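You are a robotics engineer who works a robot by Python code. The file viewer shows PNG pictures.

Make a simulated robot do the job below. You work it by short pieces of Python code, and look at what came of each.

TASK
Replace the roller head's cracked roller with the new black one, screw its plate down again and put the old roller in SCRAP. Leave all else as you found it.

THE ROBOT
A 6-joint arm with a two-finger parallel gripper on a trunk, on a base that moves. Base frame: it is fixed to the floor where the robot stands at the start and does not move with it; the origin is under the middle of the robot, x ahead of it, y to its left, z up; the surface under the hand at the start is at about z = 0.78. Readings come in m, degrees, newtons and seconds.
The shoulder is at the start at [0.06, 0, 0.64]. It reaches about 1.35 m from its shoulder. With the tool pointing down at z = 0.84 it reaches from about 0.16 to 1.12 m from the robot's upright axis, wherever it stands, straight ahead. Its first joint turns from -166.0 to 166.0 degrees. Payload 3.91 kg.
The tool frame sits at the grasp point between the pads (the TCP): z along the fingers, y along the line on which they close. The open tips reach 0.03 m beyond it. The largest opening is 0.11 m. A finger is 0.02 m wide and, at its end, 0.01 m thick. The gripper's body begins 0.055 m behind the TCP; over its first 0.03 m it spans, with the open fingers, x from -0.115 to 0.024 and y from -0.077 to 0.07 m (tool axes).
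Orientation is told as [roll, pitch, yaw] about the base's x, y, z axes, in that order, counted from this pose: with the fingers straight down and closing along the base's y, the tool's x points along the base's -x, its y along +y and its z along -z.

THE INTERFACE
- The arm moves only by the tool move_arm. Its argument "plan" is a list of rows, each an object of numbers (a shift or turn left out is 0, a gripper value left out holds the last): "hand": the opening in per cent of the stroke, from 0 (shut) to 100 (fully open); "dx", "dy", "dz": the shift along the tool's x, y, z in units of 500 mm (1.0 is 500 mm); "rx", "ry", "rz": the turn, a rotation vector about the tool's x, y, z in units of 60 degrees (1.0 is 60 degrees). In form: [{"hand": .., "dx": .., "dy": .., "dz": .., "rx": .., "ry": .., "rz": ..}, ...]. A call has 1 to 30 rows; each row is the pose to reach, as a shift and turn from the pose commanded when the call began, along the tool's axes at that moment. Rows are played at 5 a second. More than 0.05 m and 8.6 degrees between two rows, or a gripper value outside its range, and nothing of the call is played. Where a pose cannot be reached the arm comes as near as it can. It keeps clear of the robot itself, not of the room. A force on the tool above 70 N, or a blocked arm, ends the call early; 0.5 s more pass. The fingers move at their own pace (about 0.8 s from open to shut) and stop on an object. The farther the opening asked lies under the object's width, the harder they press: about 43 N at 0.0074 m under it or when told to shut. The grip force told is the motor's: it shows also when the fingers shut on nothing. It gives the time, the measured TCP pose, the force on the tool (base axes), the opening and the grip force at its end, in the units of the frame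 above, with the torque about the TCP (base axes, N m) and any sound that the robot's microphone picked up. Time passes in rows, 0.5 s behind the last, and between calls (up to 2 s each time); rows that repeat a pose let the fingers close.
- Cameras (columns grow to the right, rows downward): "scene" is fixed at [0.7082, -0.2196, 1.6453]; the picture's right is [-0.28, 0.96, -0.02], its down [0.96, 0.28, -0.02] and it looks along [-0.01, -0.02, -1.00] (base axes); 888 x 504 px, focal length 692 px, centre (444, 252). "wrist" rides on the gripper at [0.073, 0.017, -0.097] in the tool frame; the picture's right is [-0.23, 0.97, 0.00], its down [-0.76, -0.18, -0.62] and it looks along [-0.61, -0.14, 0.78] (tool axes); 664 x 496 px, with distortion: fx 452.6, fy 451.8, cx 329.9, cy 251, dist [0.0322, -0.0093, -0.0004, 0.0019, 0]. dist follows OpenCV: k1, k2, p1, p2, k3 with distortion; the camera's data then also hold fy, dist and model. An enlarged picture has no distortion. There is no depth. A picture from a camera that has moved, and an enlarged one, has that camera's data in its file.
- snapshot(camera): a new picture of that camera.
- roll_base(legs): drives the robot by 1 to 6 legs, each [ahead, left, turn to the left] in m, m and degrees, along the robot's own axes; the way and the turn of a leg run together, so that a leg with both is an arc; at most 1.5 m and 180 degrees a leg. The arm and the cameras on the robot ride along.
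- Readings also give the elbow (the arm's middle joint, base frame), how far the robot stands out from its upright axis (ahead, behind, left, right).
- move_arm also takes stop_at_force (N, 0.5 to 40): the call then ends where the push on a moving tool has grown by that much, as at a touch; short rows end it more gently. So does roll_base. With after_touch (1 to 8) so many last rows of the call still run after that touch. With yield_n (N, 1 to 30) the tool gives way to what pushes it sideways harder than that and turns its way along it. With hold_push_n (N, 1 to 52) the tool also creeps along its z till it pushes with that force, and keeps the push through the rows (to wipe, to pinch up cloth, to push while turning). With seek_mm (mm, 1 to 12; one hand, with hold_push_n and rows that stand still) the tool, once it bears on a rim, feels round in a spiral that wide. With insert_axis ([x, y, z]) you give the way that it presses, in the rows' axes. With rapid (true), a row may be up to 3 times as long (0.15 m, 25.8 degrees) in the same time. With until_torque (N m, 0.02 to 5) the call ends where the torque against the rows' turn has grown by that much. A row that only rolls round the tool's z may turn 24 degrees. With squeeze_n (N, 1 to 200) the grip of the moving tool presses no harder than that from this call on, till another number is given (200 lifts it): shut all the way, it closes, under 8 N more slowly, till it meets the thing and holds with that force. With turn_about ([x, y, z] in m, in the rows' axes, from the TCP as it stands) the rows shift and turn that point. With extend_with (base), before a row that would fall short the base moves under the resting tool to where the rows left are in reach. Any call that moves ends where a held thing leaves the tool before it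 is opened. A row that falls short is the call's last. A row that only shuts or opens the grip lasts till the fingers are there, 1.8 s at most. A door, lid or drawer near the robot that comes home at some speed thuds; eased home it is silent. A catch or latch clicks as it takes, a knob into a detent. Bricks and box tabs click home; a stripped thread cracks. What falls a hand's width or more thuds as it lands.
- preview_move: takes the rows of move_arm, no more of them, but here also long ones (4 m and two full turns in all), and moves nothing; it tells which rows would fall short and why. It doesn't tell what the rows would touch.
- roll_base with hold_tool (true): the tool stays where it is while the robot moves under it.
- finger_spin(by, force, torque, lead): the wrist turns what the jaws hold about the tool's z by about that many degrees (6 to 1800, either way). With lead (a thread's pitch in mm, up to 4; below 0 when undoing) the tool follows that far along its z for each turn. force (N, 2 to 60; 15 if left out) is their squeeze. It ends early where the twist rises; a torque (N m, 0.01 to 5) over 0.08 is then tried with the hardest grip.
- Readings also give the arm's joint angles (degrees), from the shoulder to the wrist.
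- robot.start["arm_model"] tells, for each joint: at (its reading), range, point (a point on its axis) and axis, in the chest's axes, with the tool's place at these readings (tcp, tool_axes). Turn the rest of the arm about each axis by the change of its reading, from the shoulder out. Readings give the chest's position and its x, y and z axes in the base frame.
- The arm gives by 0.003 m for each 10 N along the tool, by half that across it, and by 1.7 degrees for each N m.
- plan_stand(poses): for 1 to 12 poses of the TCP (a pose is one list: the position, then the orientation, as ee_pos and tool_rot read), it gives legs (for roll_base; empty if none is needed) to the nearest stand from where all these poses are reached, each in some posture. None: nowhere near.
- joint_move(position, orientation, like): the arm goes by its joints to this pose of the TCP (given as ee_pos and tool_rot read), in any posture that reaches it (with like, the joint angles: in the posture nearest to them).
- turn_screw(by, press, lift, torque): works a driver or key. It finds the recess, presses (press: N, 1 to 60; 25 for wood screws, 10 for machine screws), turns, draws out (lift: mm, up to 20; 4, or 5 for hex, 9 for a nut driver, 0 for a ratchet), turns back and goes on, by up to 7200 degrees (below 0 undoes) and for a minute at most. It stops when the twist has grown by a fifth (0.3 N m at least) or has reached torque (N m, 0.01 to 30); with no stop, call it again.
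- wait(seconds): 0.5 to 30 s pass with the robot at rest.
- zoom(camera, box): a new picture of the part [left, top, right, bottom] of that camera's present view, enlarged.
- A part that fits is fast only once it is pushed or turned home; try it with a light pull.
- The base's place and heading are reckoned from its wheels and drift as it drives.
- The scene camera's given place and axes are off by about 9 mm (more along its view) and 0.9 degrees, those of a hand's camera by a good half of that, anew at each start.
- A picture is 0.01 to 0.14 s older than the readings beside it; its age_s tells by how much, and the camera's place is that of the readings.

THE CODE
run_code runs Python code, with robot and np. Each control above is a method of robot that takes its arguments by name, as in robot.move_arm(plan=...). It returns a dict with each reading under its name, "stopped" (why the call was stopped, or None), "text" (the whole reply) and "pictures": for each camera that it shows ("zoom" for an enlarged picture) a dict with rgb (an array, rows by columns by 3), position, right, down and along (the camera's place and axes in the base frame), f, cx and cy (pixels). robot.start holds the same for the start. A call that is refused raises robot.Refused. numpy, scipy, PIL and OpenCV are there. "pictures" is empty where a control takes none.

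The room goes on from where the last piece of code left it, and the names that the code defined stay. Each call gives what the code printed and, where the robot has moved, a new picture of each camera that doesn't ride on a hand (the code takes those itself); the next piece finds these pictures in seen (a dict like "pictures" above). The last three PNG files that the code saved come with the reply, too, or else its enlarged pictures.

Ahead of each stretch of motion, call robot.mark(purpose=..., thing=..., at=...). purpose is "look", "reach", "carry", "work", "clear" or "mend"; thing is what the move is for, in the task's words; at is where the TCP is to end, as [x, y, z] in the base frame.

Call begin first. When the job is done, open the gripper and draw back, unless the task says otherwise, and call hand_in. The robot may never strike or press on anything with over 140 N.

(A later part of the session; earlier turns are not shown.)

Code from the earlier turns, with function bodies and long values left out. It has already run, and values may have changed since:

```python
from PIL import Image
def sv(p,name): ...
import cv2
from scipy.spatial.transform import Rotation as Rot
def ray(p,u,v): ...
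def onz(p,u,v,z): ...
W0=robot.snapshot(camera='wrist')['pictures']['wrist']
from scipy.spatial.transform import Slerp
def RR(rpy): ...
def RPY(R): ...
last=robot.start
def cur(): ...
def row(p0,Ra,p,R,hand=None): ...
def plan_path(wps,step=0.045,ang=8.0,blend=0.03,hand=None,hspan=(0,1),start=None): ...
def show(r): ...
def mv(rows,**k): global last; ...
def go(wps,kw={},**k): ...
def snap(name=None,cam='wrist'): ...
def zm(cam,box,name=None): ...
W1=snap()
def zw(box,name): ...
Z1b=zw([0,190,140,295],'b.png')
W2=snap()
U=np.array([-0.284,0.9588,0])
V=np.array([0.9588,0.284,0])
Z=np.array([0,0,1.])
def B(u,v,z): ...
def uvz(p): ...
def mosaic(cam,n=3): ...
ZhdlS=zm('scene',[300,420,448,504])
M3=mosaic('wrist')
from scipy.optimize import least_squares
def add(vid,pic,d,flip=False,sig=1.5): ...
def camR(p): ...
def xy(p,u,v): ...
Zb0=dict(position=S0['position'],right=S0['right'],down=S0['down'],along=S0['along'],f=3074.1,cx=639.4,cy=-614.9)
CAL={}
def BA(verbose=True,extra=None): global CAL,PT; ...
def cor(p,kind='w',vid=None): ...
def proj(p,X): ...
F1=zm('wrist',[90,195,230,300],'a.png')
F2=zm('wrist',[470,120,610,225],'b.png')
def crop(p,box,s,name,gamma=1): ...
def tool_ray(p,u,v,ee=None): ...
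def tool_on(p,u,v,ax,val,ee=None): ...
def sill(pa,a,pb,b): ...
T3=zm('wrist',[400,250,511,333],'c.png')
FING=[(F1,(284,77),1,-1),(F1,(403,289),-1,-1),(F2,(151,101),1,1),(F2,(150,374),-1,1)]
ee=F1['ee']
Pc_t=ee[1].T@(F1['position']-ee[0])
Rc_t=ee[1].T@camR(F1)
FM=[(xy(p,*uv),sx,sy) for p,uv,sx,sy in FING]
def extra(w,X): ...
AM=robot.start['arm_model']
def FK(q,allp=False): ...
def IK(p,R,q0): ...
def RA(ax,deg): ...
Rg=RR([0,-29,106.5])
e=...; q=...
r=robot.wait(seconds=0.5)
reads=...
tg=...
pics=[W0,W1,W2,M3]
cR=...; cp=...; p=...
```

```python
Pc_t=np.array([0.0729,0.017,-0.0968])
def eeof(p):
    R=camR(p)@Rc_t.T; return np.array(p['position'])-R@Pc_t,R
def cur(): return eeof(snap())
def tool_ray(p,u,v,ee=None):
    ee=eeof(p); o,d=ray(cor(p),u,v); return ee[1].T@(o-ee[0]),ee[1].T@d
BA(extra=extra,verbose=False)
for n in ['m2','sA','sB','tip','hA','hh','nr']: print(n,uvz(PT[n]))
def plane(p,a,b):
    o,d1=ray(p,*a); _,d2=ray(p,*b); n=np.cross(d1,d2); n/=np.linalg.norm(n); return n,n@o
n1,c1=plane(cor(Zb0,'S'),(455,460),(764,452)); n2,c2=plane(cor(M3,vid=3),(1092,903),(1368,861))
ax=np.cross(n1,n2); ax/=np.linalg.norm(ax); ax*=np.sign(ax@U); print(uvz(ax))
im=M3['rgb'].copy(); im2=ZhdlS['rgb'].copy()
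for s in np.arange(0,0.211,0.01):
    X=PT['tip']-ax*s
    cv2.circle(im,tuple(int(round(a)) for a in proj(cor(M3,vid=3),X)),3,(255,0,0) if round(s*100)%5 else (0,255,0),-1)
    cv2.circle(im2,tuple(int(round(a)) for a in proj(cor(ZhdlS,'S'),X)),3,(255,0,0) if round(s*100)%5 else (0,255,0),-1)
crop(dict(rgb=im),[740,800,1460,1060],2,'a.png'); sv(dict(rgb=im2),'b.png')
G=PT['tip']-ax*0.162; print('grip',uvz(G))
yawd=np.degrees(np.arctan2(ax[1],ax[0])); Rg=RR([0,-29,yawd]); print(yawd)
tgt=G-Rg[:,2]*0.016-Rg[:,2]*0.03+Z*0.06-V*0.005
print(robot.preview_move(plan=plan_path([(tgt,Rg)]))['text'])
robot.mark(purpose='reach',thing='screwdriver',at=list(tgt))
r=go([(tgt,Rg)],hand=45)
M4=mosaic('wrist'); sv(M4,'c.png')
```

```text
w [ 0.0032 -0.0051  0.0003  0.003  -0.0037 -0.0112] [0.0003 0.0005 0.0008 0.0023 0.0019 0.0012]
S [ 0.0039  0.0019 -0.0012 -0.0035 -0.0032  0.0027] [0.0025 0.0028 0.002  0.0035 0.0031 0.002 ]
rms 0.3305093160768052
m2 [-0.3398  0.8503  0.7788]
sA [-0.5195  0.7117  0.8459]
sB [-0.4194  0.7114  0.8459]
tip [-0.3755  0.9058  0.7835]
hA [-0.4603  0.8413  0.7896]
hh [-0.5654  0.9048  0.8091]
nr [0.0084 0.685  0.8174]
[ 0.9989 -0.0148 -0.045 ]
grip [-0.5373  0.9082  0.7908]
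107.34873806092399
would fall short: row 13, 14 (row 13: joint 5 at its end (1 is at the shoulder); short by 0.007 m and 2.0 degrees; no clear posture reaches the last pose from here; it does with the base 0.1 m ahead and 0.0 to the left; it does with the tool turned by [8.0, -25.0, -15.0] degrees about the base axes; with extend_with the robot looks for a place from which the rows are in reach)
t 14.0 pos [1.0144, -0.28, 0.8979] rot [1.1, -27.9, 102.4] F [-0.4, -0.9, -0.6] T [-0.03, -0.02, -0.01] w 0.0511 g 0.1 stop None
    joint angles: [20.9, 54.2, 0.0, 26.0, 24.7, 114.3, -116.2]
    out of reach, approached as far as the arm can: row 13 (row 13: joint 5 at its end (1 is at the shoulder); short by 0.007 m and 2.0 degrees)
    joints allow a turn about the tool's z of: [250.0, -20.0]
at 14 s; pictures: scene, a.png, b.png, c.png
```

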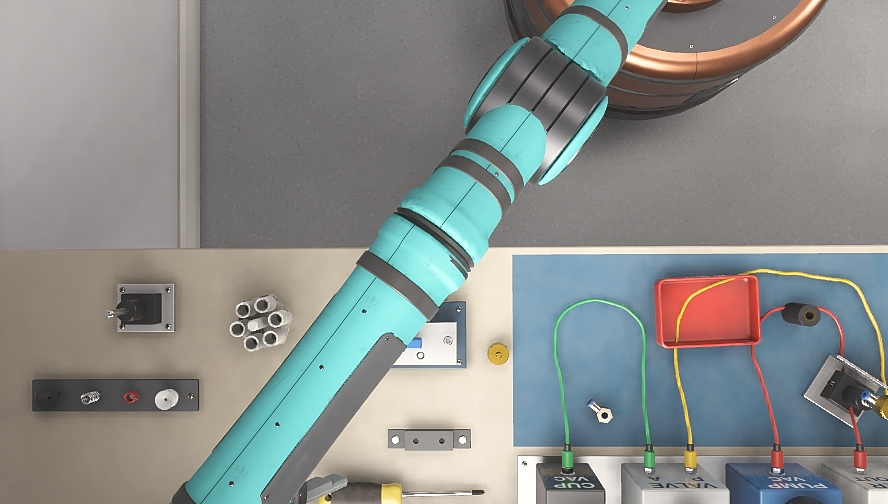

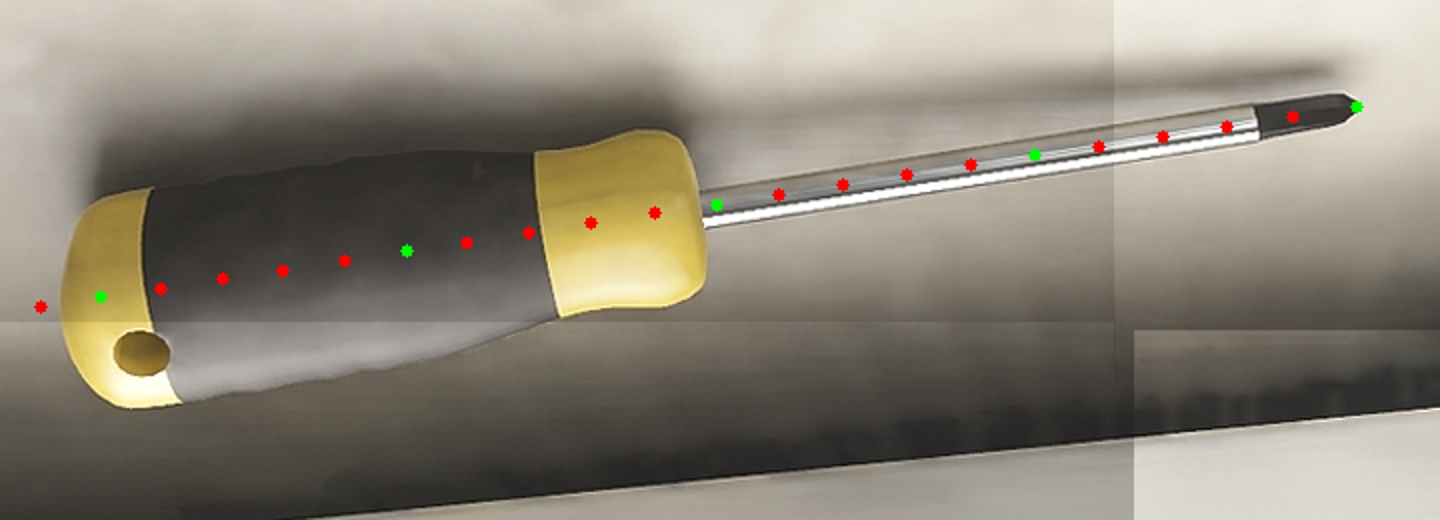

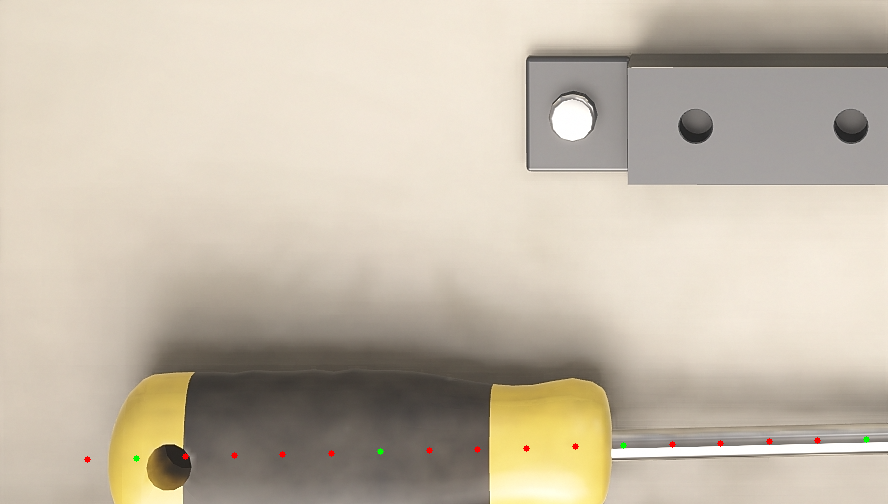

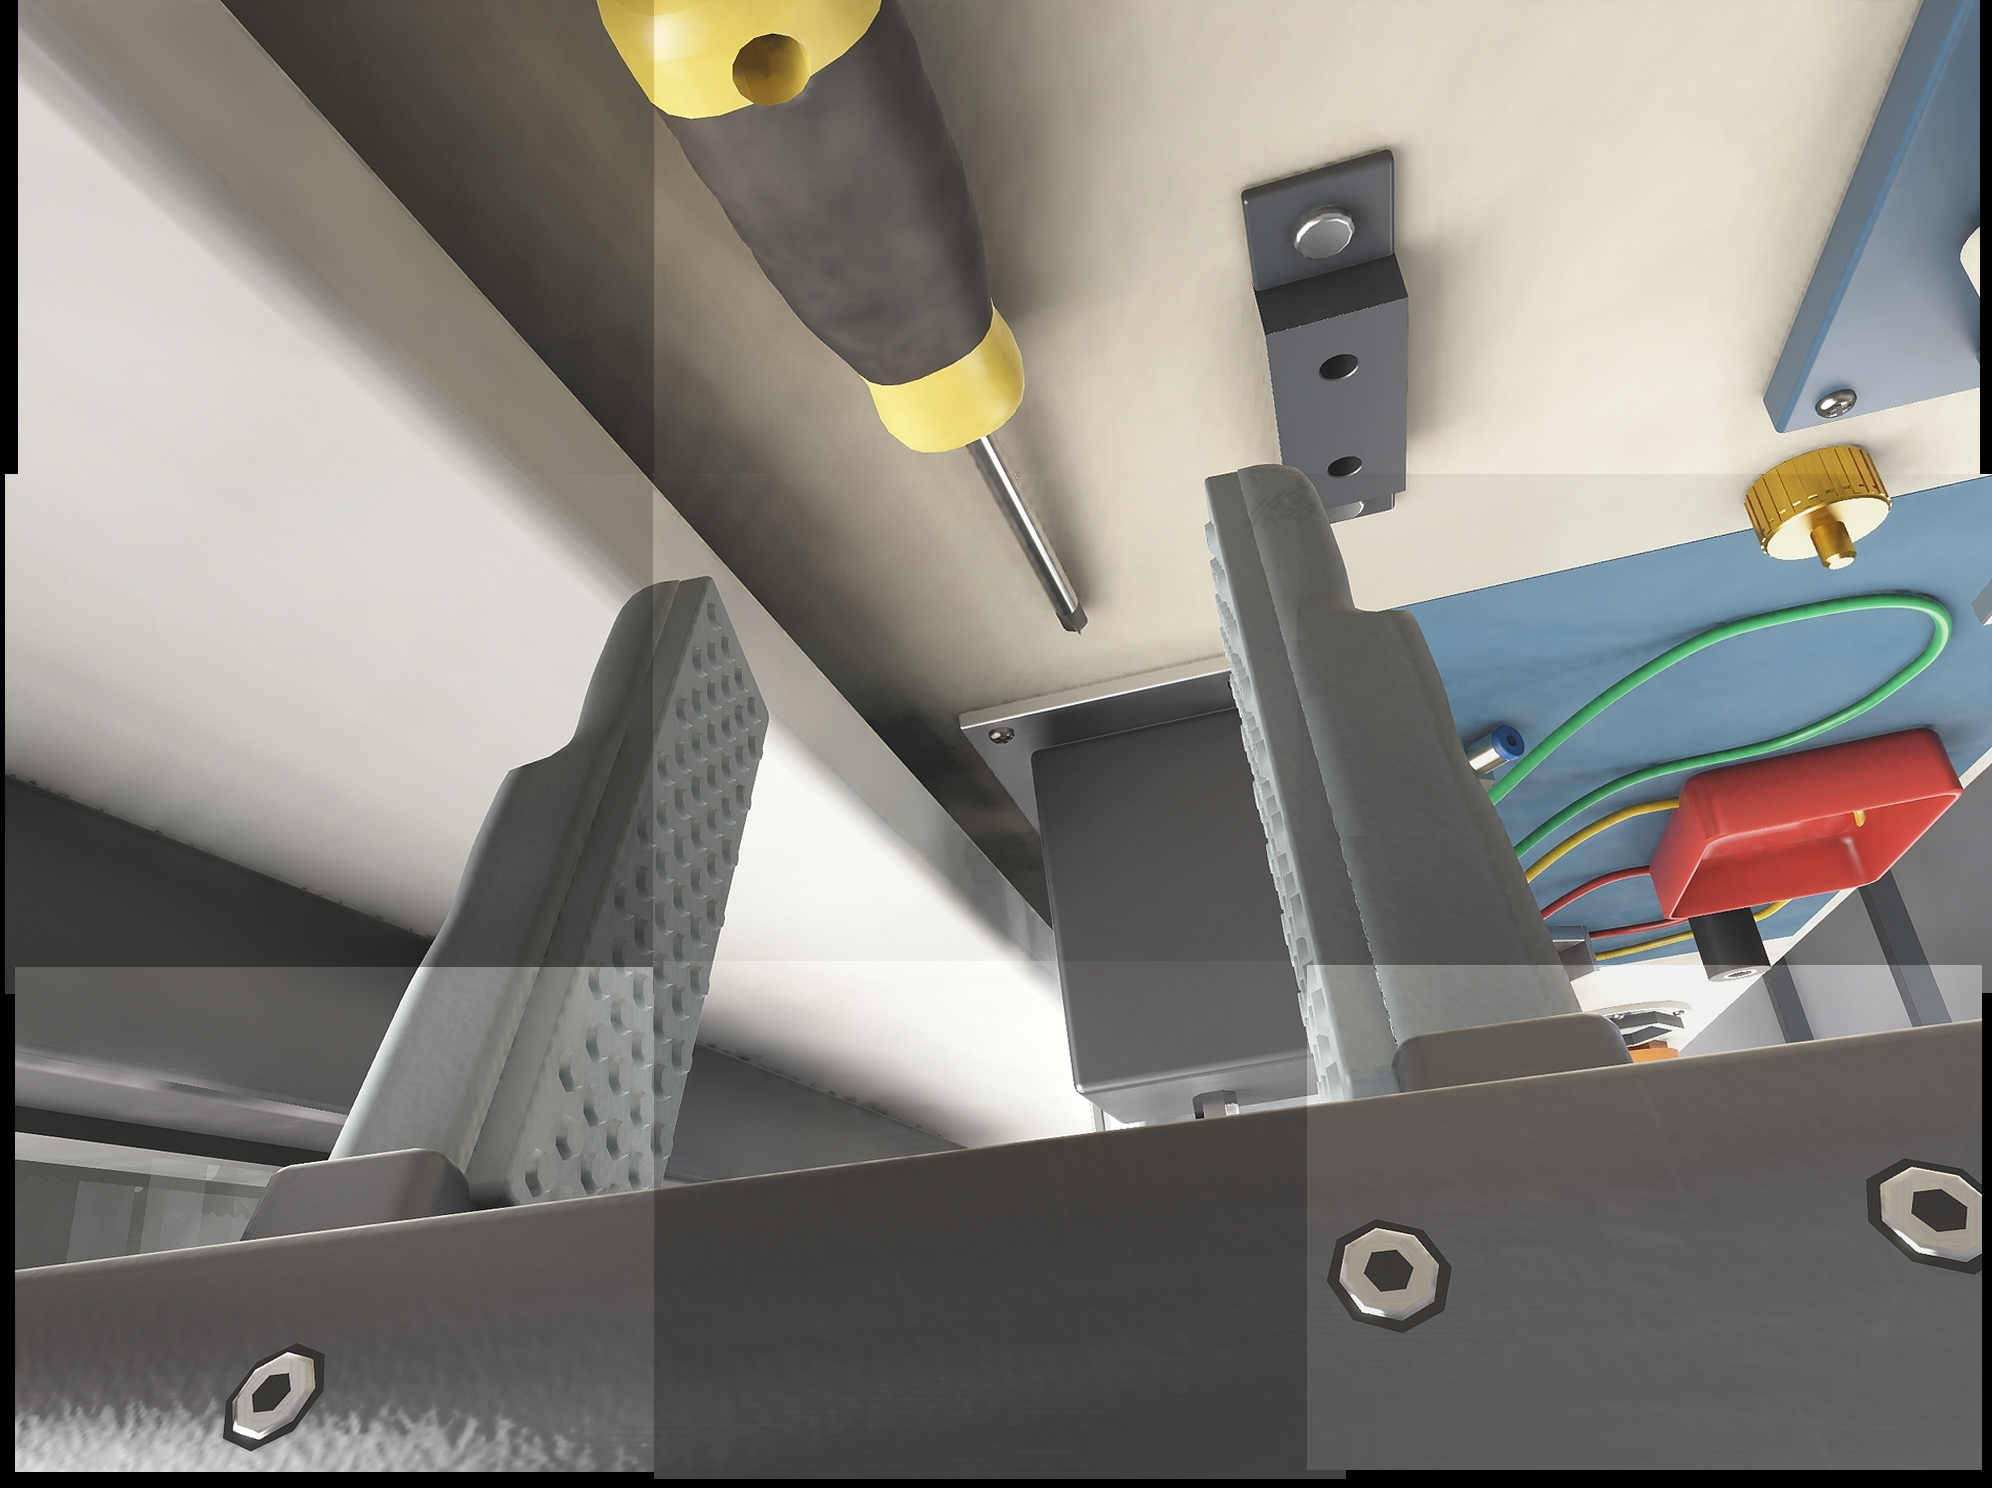

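```python
add(4,M4,dict(hA=(1338,366.5),hB=(1344,466),k4=(1267,334),k1=(1408,296),k2=(1406,489),t1=(1324,235),b3=(1836,405),tip=(1079,631),nr=(1741,974),hh=(771,69)),sig=2)
add(3,M3,dict(ps2=(1572,911))); add(4,M4,dict(ps2=(1001,736)))
BA(extra=extra,verbose=False)
for n in ['m2','sA','sB','tip','hA','hh','nr','b3']: print(n,uvz(PT[n]))
print(CAL['pv'])
c3=cor(M3,vid=3); c4=cor(M4,vid=4); cS=cor(ZhdlS,'S')
def line_at(planes,u):
    A=np.array([p[0] for p in planes]+[U*100]); b=np.array([p[1] for p in planes]+[u*100]); x=np.linalg.lstsq(A,b,rcond=None)[0]; return x,(A@x-b)[:-1]
pl=[plane(cor(Zb0,'S'),(455,460),(764,452)),plane(c3,(1092,904),(1368,861)),plane(c4,(977,440),(1067,607))]
a,ra=line_at(pl,-0.476); b,rb=line_at(pl,-0.39); print(uvz(a),ra,uvz(b),rb); ax=(b-a)/np.linalg.norm(b-a); print(uvz(ax))
print('sill low',[uvz(line_at([plane(c3,(385,1110),(1662,984)),plane(c4,(220,0),(1052,925))],u)[0]) for u in(-.55,-.4)])
print('sill top',[uvz(line_at([plane(c3,(500,1166),(1400,1075)),plane(c4,(18,20),(1055,990))],u)[0]) for u in(-.55,-.4)])
im=M4['rgb'].copy()
for s in np.arange(0,0.211,0.01):
    X=PT['tip']-ax*s
    cv2.circle(im,tuple(int(round(a)) for a in proj(c4,X)),3,(255,0,0) if round(s*100)%5 else (0,255,0),-1)
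crop(dict(rgb=im),[550,0,1250,700],1.6,'a.png')
T4=zm('wrist',[300,160,411,243]); c=proj(cor(T4,vid=4),PT['tip']); crop(T4,[c[0]-80,c[1]-90,c[0]+50,c[1]+30],6,'b.png',0.6)
c=proj(cor(T3,vid=3),PT['tip']); crop(T3,[c[0]-140,c[1]-40,c[0]+20,c[1]+50],6,'c.png',0.5)
```

```text
w [ 0.0031 -0.005   0.      0.0034 -0.0032 -0.0118] [0.0003 0.0004 0.0007 0.0017 0.0015 0.0011]
S [ 0.0033  0.0023 -0.0022 -0.0026 -0.0023  0.0014] [0.0023 0.0025 0.0016 0.003  0.0027 0.0015]
rms 0.3575648623034878
m2 [-0.3394  0.8499  0.7796]
sA [-0.5192  0.7115  0.8467]
sB [-0.4192  0.7111  0.8467]
tip [-0.375   0.9056  0.7842]
hA [-0.4598  0.8409  0.7906]
hh [-0.5648  0.9049  0.8097]
nr [0.0075 0.6838 0.8211]
b3 [-0.4059  0.7439  0.7899]
{0: array([-0.0001, -0.0001,  0.    ,  0.0004, -0.0002,  0.0002]), 1: array([-0.0001,  0.0001, -0.    , -0.0006, -0.0006,  0.0002]), 2: array([-0.0002,  0.0001, -0.    , -0.0004, -0.0005, -0.0003]), 3: array([ 0.    ,  0.0002, -0.0004, -0.0005,  0.001 , -0.0003]), 4: array([ 0.    , -0.0004,  0.0002,  0.0015,  0.0001, -0.0004])}
[-0.476   0.9071  0.7894] [ 0.0005 -0.     -0.0004] [-0.39    0.9057  0.7852] [ 0.0003 -0.     -0.0003]
[ 0.9986 -0.0164 -0.0489]
sill low [array([-0.55  ,  0.9604,  0.7998]), array([-0.4   ,  0.9588,  0.8009])]
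sill top [array([-0.55  ,  0.9603,  0.8269]), array([-0.4   ,  0.9611,  0.8246])]
at 14 s; pictures: a.png, b.png, c.png
```

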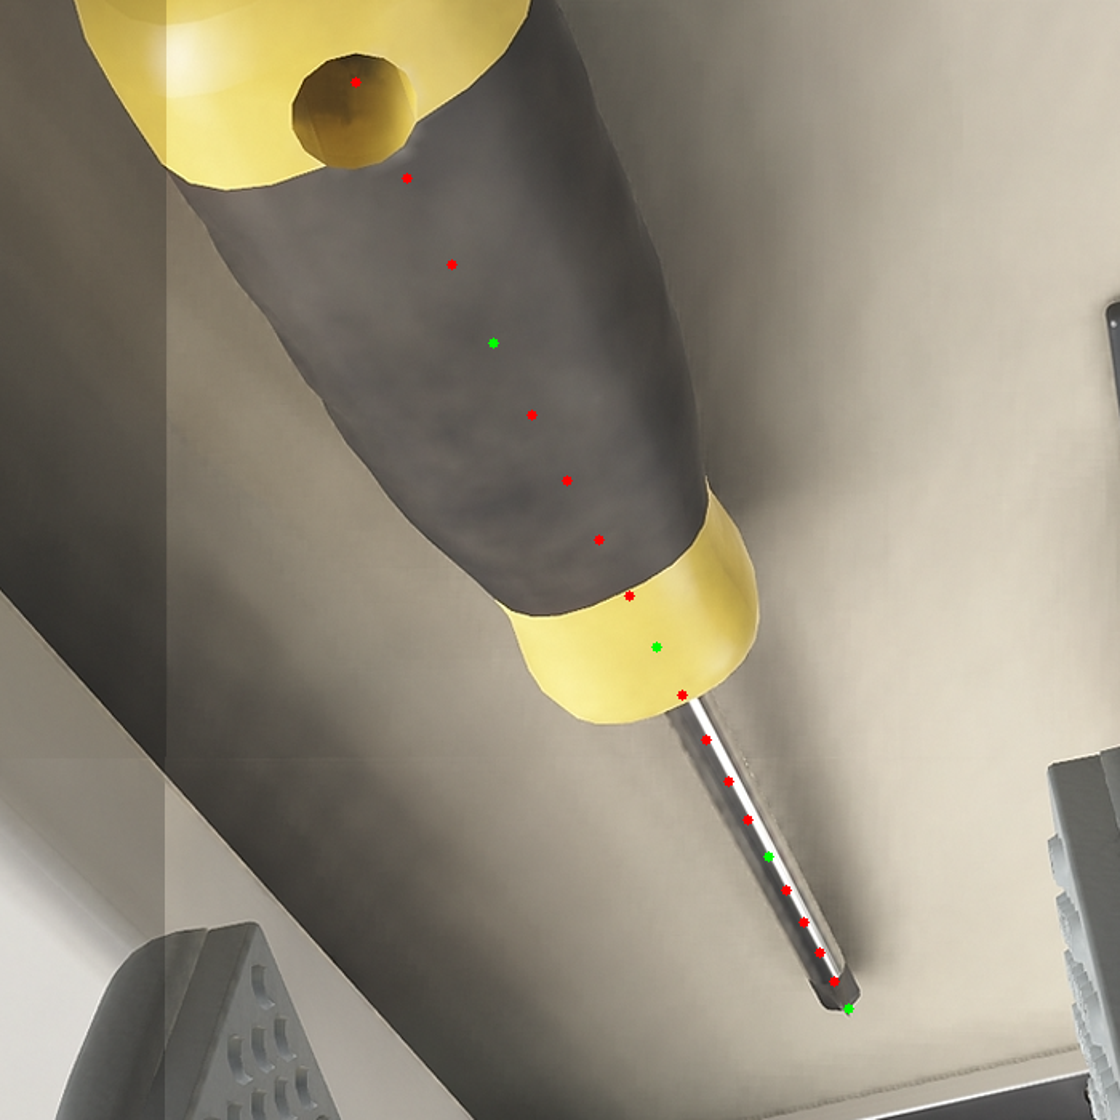

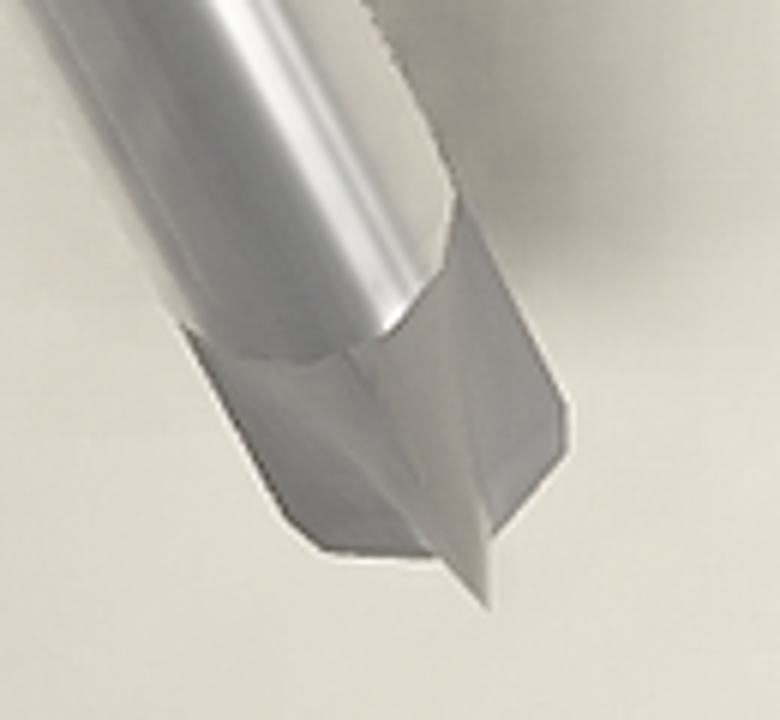

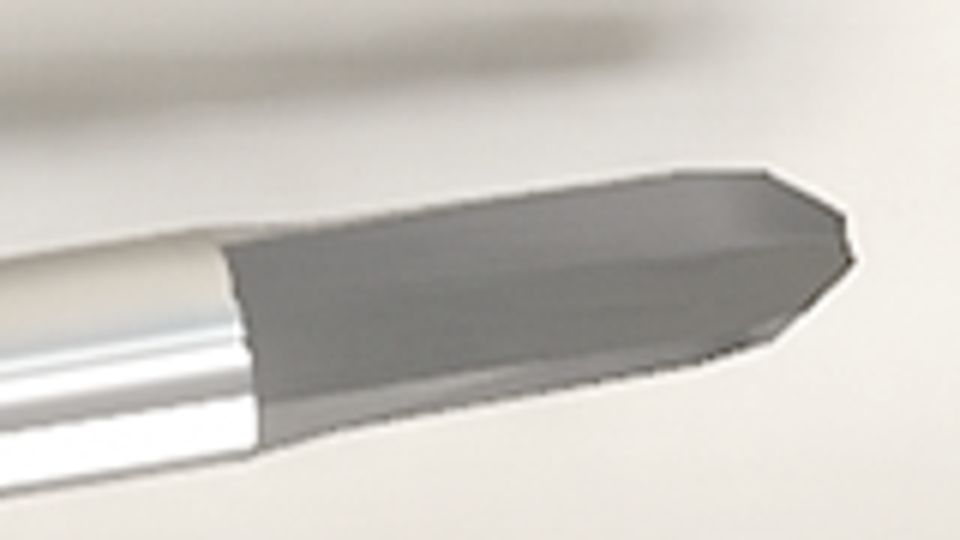

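```python
def go(wps,kw={},**k):
    rows=plan_path(wps,**k); assert len(rows)<=30,len(rows)
    t=robot.preview_move(plan=rows)['text']; assert t.startswith('every row'),t
    return mv(rows,**kw)
def where():
    p,R=cur(); print('now uvz',uvz(p),'rpy',RPY(R).round(2)); return p,R
G=PT['tip']-ax*0.160; print('grip',uvz(G))
yawd=np.degrees(np.arctan2(ax[1],ax[0])); Rg=RR([0,-29,yawd])
Pg=G-Rg[:,2]*((0.8128-G[2])/-Rg[2,2]); print(uvz(Pg),yawd)
robot.mark(purpose='reach',thing='screwdriver',at=list(Pg))
r=go([(Pg+Z*0.035,Rg)],step=0.03); where()
_=snap('a.png')
```

```text
grip [-0.5348  0.9082  0.7921]
[-0.5462  0.9084  0.8128] 107.43789264514933
t 15.3 pos [1.0269, -0.2647, 0.8468] rot [-0.2, -28.6, 107.6] F [1.2, 0.1, -0.7] T [0.0, -0.01, 0.0] w 0.0511 g 0.0 stop None
    joint angles: [19.9, 54.5, 0.0, 31.0, 24.2, 110.6, -122.2]
    joints allow a turn about the tool's z of: [260.0, -20.0]
now uvz [-0.5462  0.9098  0.8468] rpy [ -0.28 -28.83 107.56]
at 15 s; pictures: scene, a.png
```

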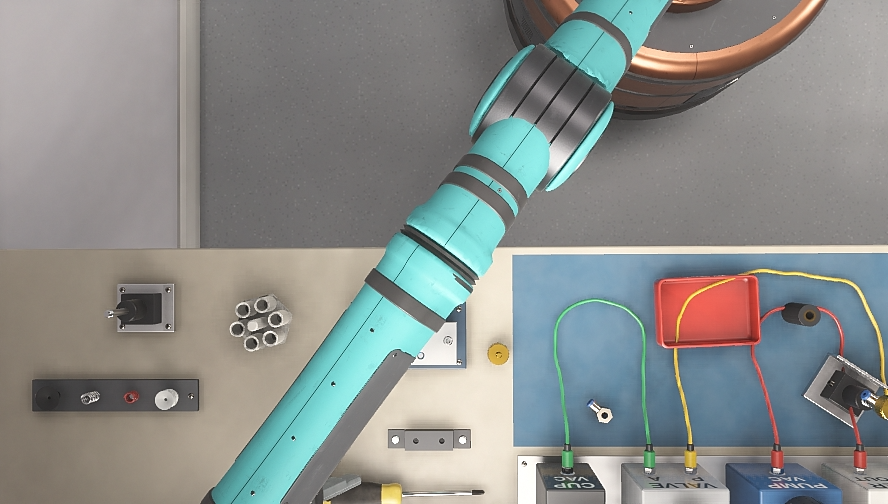

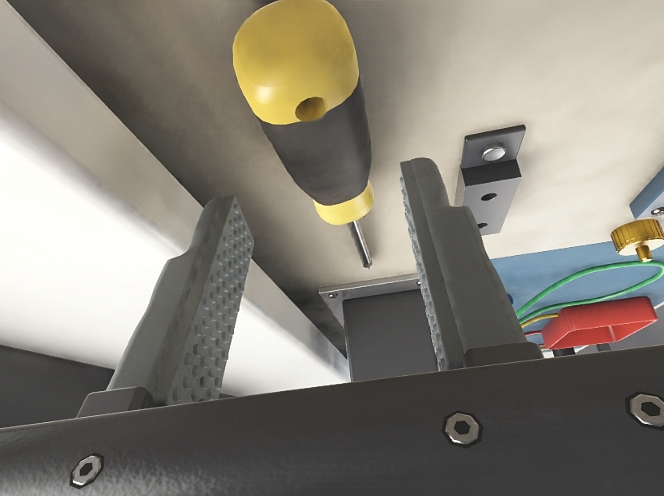

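```python
r=go([(Pg,Rg)],step=0.02,kw=dict(stop_at_force=6)); where()
Tg0=zm('wrist',[300,300,440,405],'b.png')
if r['stopped'] is None:
    r=mv([dict(hand=0)]); Pg_act,Rg_act=where()
_=snap('a.png'); Tg=zm('wrist',[300,300,440,405],'c.png')
```

```text
t 17.2 pos [1.0221, -0.2674, 0.8109] rot [-0.1, -29.0, 107.6] F [0.5, -0.6, -0.8] T [0.04, 0.02, 0.01] w 0.0511 g 0.3 stop None
    joint angles: [20.0, 53.1, 0.0, 37.6, 23.6, 106.2, -124.4]
    joints allow a turn about the tool's z of: [270.0, -20.0]
now uvz [-0.5453  0.9055  0.8117] rpy [ -0.07 -29.09 107.5 ]
t 18.5 pos [1.0231, -0.2684, 0.8127] rot [0.0, -29.0, 107.6] F [0.7, 0.3, -0.7] T [-0.05, 0.02, 0.01] w 0.0326 g 43.4 stop None
    mean force: [0.33, 0.07, 0.3]
    joint angles: [20.0, 53.3, 0.0, 37.2, 23.6, 106.5, -124.3]
    joints allow a turn about the tool's z of: [270.0, -20.0]
now uvz [-0.5468  0.9054  0.8117] rpy [  0.13 -29.05 107.53]
at 18 s; pictures: scene, b.png, a.png, c.png
```

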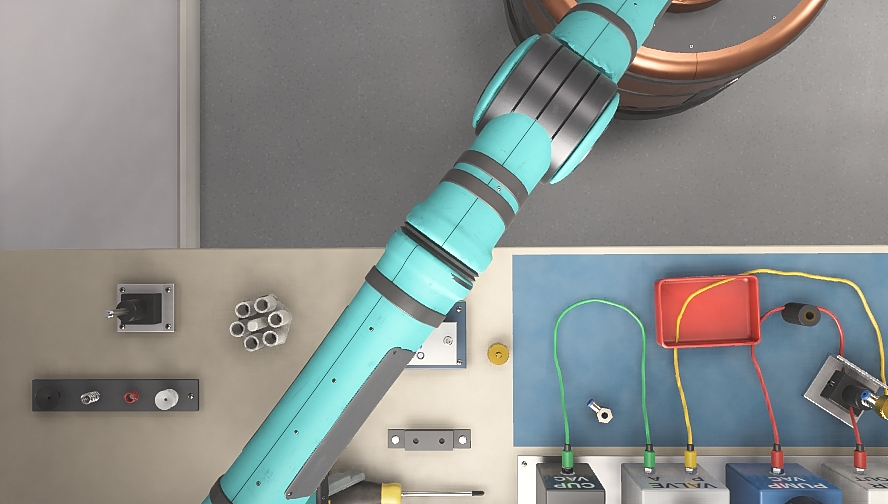

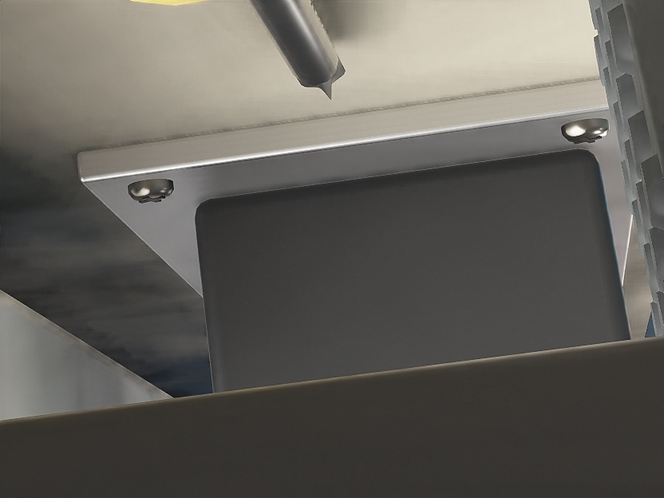

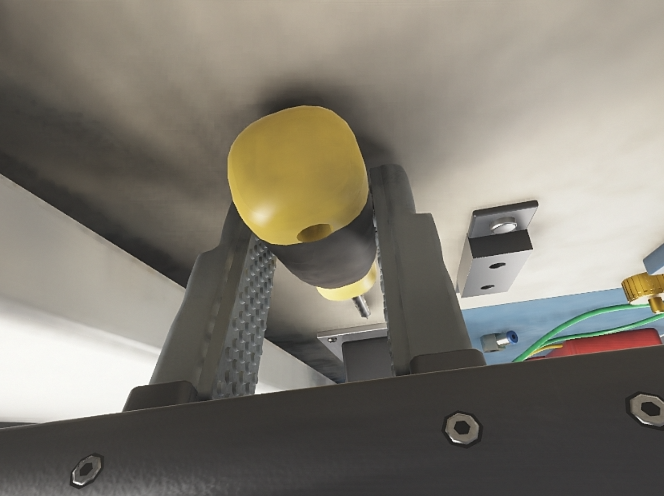

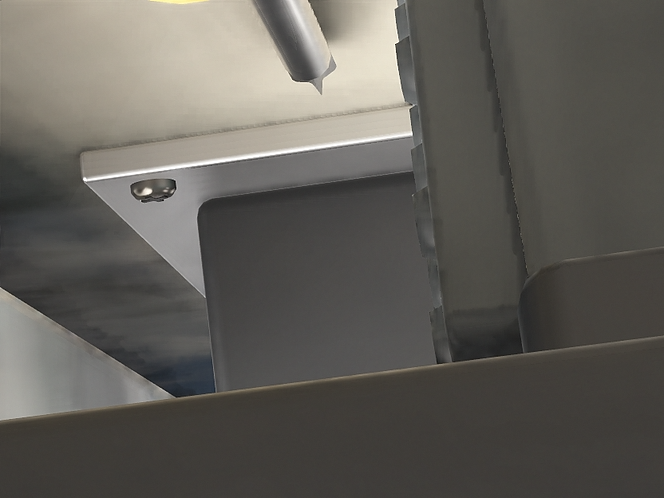

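```python
EST=None
def meas():
    a,Ra=eeof(snap()); b,Rb=np.array(last['ee_pos']),RR(last['tool_rot'])
    return (a+b)/2,Rot.from_matrix([Ra,Rb]).mean().as_matrix()
def cur(): return EST[0].copy(),EST[1].copy()
NEST=1
def upd(r,rows=None,about=None):
    global last,EST,NEST
    last=r; m=meas()
    if rows is not None and r['stopped'] is None and 'out of reach' not in r['text']:
        w=rows[-1]; d=np.array([w.get(k,0) for k in('dx','dy','dz')])*0.5; rv=np.array([w.get(k,0) for k in('rx','ry','rz')])*60
        dR=Rot.from_rotvec(rv,degrees=True).as_matrix()
        if about is not None: d=d+np.array(about)-dR@np.array(about)
        p=EST[0]+EST[1]@d; R=EST[1]@dR
        if np.linalg.norm(p-m[0])<0.003:
            n=min(NEST,4 if np.linalg.norm(d)<0.03 else (2 if np.linalg.norm(d)<0.1 else 0.6))
            EST=((p*n+m[0])/(n+1),Rot.from_matrix([R,m[1]]).mean(weights=[n,1]).as_matrix()); NEST=n+1; return
    EST=m; NEST=1
def mv(rows,**k):
    r=robot.move_arm(plan=rows,**k); show(r)
    upd(r,None if ('hold_push_n' in k or 'yield_n' in k) else rows,k.get('turn_about')); return r
Pg_act=np.mean([B(-0.5453,0.9055,0.8117),B(-0.5468,0.9054,0.8117),[1.0221,-0.2674,0.8109],[1.0231,-0.2684,0.8127]],0); Rg_act=RR([0,-29.03,107.55])
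EST=(Pg_act,Rg_act); NEST=2
tip_t=Rg_act.T@(PT['tip']-Pg_act); print(tip_t)
o,d=tool_ray(Tg,317,73); tip_t=o+d*((tip_t-o)@d); print(tip_t)
g_t=Rg_act.T@(G+Z*0.001-Pg_act); g_t[1]=0; ax_t=(tip_t-g_t)/np.linalg.norm(tip_t-g_t); print(g_t,ax_t)
def Rdrv(az):
    y=np.array([0,1.,0]); y-=ax_t*(y@ax_t); y/=np.linalg.norm(y); D=np.c_[np.cross(y,ax_t),y,ax_t]
    return RR([0,0,az+180])@D.T
def Pdrv(tip,az): R=Rdrv(az); return np.array(tip)-R@tip_t,R
p1,R1=Pdrv(PT['sB']+Z*0.018,-73.5); print(uvz(p1),RPY(R1))
sl=Slerp([0,1],Rot.from_matrix([Rg_act,R1]))
wps=[(Pg_act+Z*0.04-V*0.008,Rg_act),(B(-0.53,0.86,0.93),sl(0.15).as_matrix()),(B(-0.46,0.78,1.03),sl(0.58).as_matrix()),(p1,R1)]
def trace(rows,pt):
    p0,Ra=cur()
    for w in rows:
        d=np.array([w.get(k,0) for k in('dx','dy','dz')])*0.5; rv=np.array([w.get(k,0) for k in('rx','ry','rz')])*60
        yield uvz(p0+Ra@(d+Rot.from_rotvec(rv,degrees=True).as_matrix()@pt))
rows=plan_path(wps,step=0.035,ang=6.5); tr=np.array(list(trace(rows,tip_t))); print(tr)
assert all((t[2]>0.858) or t[1]>0.80 for t in tr)
robot.mark(purpose='carry',thing='screwdriver',at=list(p1))
r=go(wps,step=0.035,ang=6.5); where()
M5=mosaic('wrist'); sv(M5,'a.png'); T5=zm('wrist',[310,275,421,358],'b.png')
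```

```text
[-0.1367 -0.0039  0.1073]
[-0.1355 -0.0047  0.1085]
[-0.0013  0.      0.0221] [-0.8405 -0.0294  0.5411]
[-0.4013  0.7115  1.0375] [  3.1051  57.1895 109.1105]
[[-0.3754  0.9037  0.7962]
 [-0.3739  0.8964  0.8222]
 [-0.3721  0.8837  0.8385]
 [-0.3699  0.8692  0.8539]
 [-0.3674  0.8549  0.8622]
 [-0.365   0.8409  0.8633]
 [-0.364   0.827   0.8647]
 [-0.3648  0.813   0.8675]
 [-0.3671  0.7991  0.8717]
 [-0.3709  0.7853  0.8761]
 [-0.3768  0.7723  0.8745]
 [-0.3842  0.76    0.8687]
 [-0.3925  0.7478  0.8645]
 [-0.4012  0.7356  0.8624]
 [-0.4102  0.7234  0.8625]
 [-0.4162  0.7152  0.8637]
 [-0.4192  0.7111  0.8647]]
t 22.8 pos [0.7967, -0.1814, 1.0392] rot [3.2, 56.9, 109.3] F [-0.4, -0.3, -0.9] T [0.02, 0.01, 0.01] w 0.0323 g 43.3 stop None
    joint angles: [1.3, 9.3, 0.0, 92.1, -58.9, 69.8, -91.1]
    joints allow a turn about the tool's z of: [260.0, -80.0]
now uvz [-0.4006  0.7121  1.0385] rpy [  3.18  57.02 109.19]
at 23 s; pictures: scene, a.png, b.png
```

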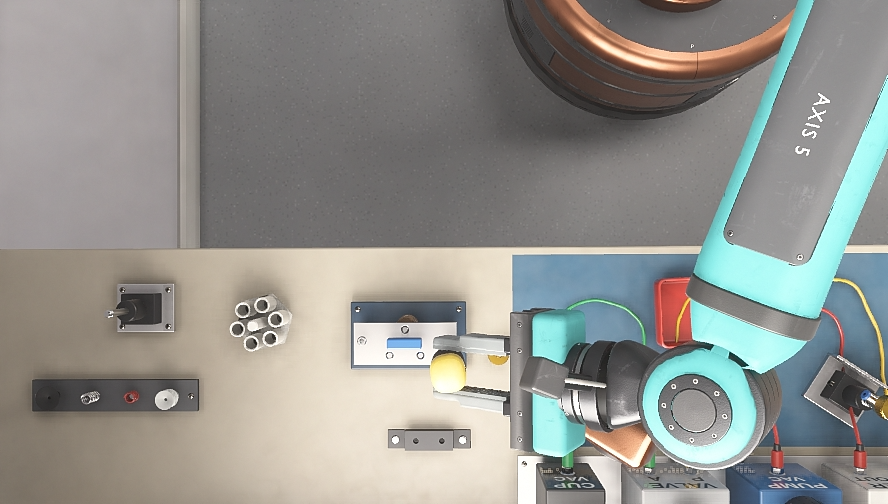

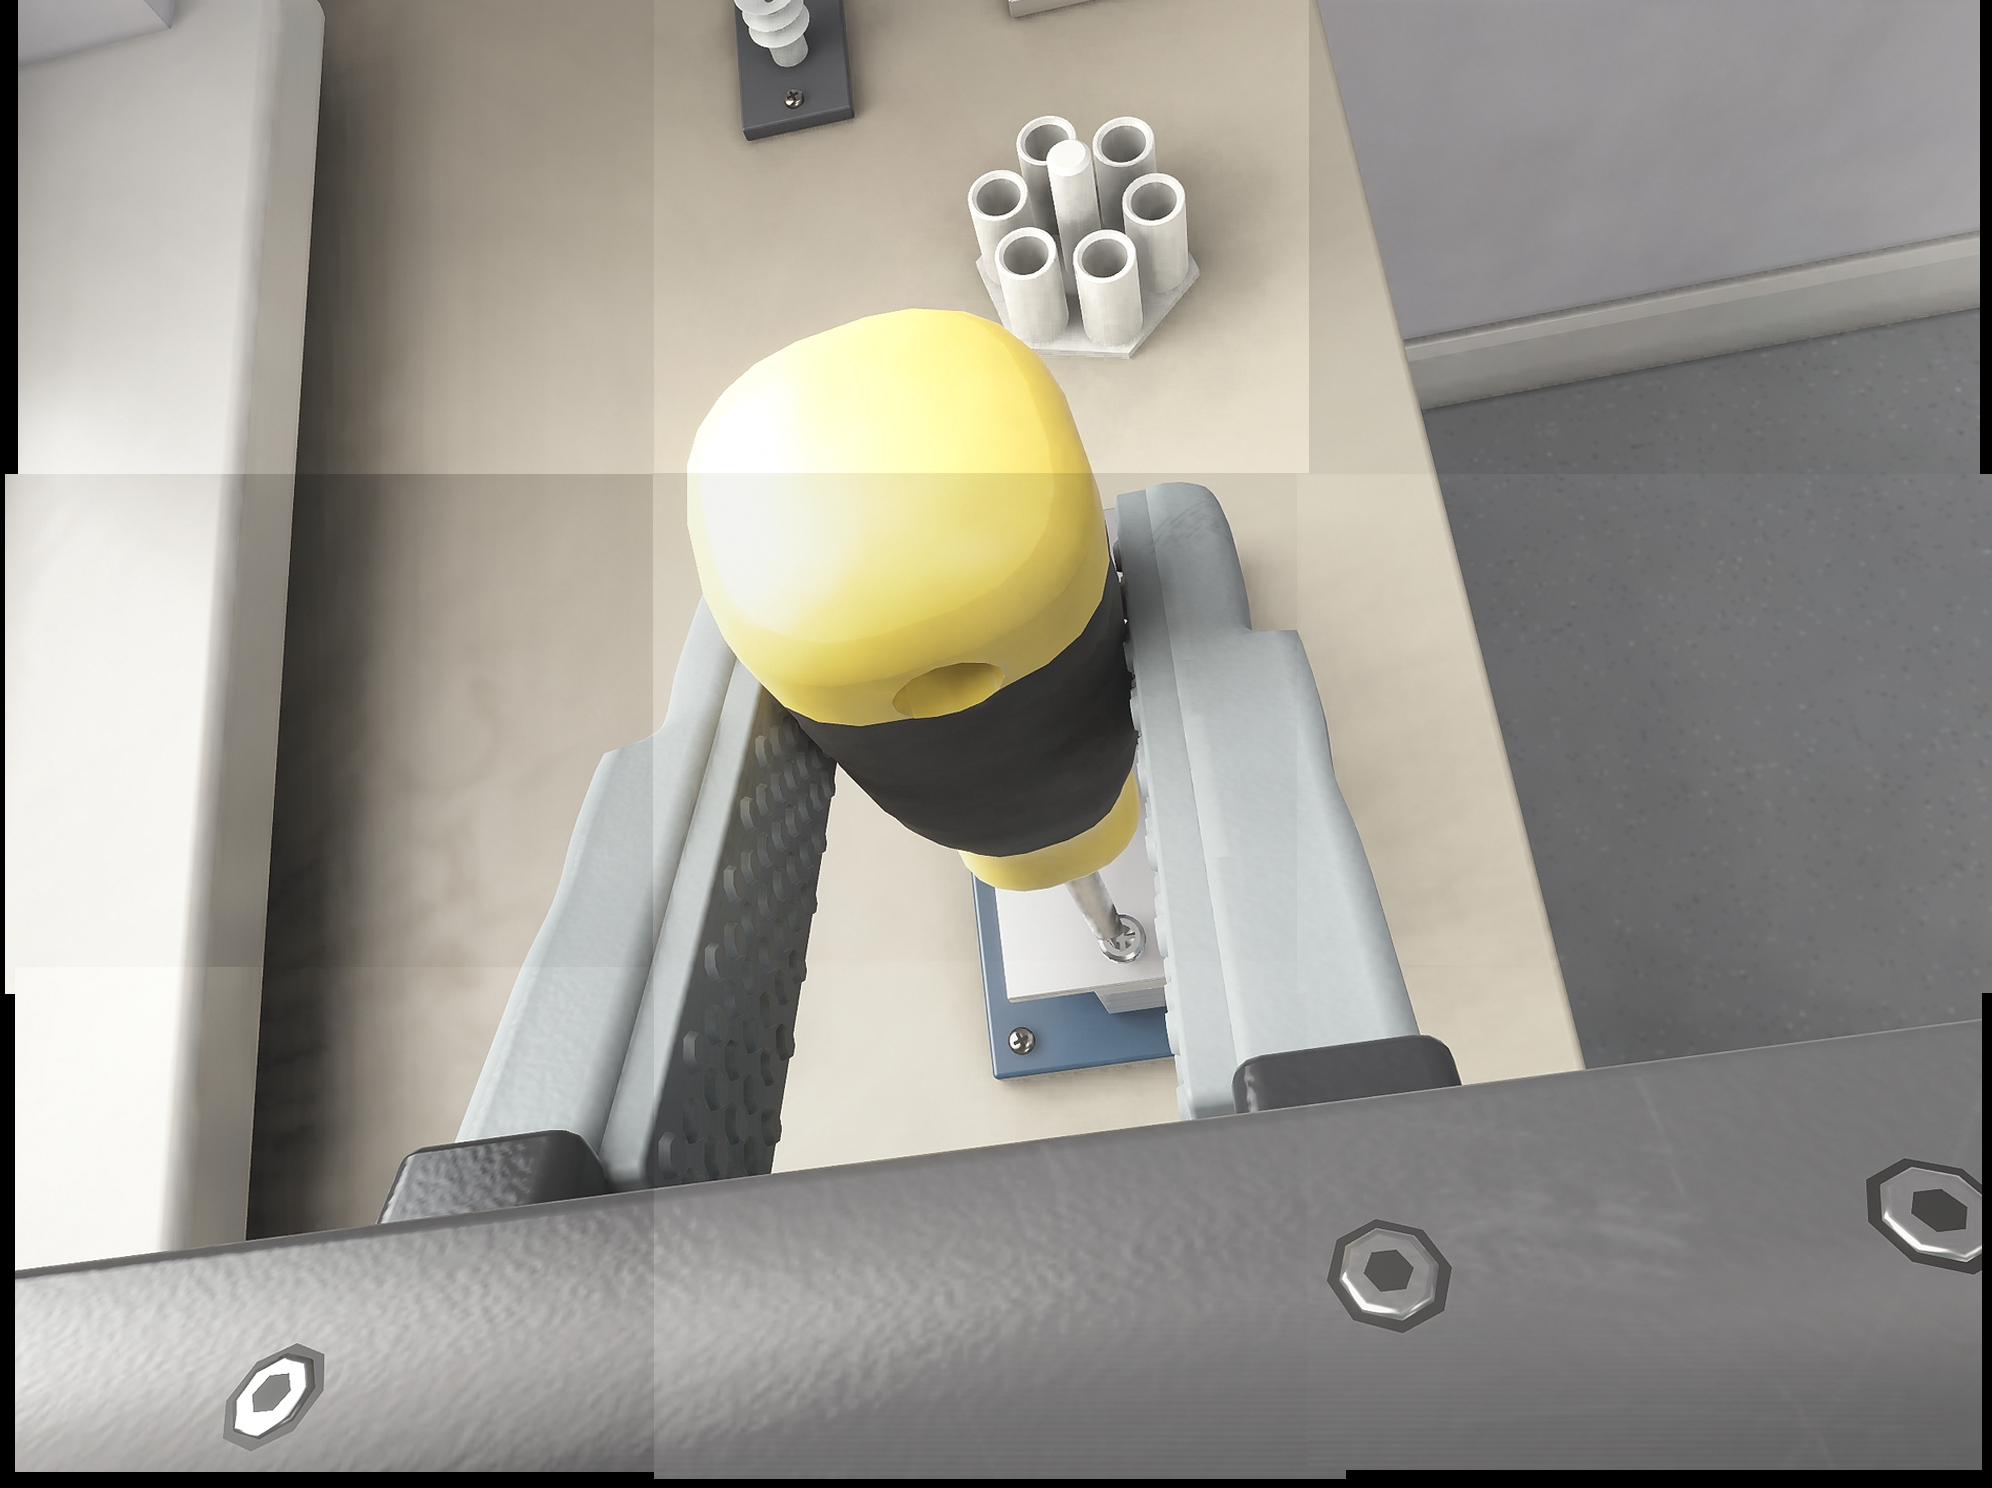

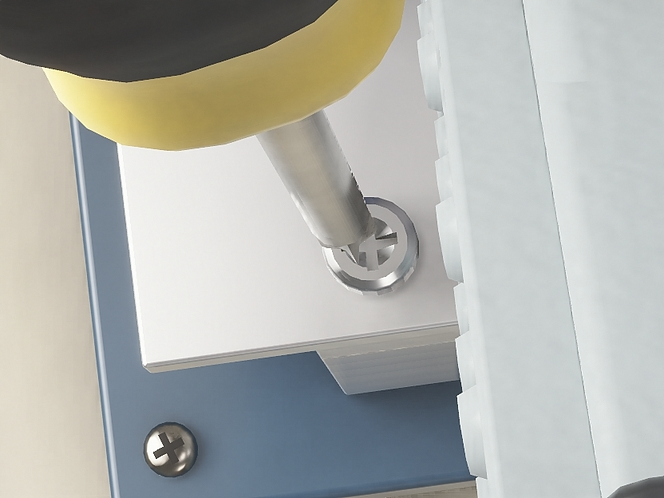

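```python
def tproj(p,X):
    a,R=eeof(p); return proj(cor(p),a+R@np.array(X))
def overlay(p,name,half=70,s=6,marks=[],gamma=1):
    c=tproj(p,tip_t); x0,y0=int(c[0]-half),int(c[1]-half)
    a=p['rgb'][y0:y0+2*half,x0:x0+2*half]; a=(255*(a/255.)**gamma).astype('uint8'); im=cv2.resize(a,None,fx=s,fy=s,interpolation=cv2.INTER_CUBIC)
    f=lambda q: tuple(int(round(v)) for v in (np.array(q)-[x0,y0]+.5)*s-.5)
    e1=np.cross([0,1,0],ax_t); e1/=np.linalg.norm(e1); e2=np.cross(ax_t,e1)
    for sdist in (0.0155,0.05):
        for t in np.arange(0,360,15): cv2.circle(im,f(tproj(p,tip_t-ax_t*sdist+0.00305*(np.cos(np.radians(t))*e1+np.sin(np.radians(t))*e2))),2,(255,0,0),-1)
    cv2.circle(im,f(c),3,(0,255,0),-1)
    for m in marks: cv2.circle(im,f(m),3,(0,0,255),-1)
    Image.fromarray(im).save(name); print('origin',x0,y0,'tip px',c)
    return lambda u,v: ((u+.5)/s-.5+x0,(v+.5)/s-.5+y0)
o,d=tool_ray(T5,351,238); tip_t=o+d*((tip_t-o)@d); ax_t=(tip_t-g_t)/np.linalg.norm(tip_t-g_t); print(tip_t,ax_t)
inv=overlay(T5,'a.png',half=80,marks=[tproj(T5,tip_t+ax_t*0.018)])
S5=zm('scene',[400,320,548,404]); im=S5['rgb'].copy(); p,R=cur()
for s in (0.16,0.19,0.206): cv2.circle(im,tuple(int(round(a)) for a in proj(cor(S5,'S'),p+R@(tip_t-ax_t*s))),3,(255,0,0),-1)
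for sy in(-1,1): cv2.circle(im,tuple(int(round(a)) for a in proj(cor(S5,'S'),p+R@[0.01,sy*0.0165,0.03])),3,(0,255,0),-1)
sv(dict(rgb=im),'b.png')
print(tproj(M5,tip_t-ax_t*0.195),tproj(M5,tip_t-ax_t*0.16), proj(cor(T5),PT['sB']),proj(cor(T5),PT['b3']))
```

```text
[-0.1355 -0.0034  0.1087] [-0.8398 -0.0215  0.5424]
origin 271 158 tip px [351. 238.]
[892.4171 491.5061] [973.8916 656.0655] [359.1853 255.795 ] [162.1748 462.185 ]
at 23 s; pictures: a.png, b.png
```

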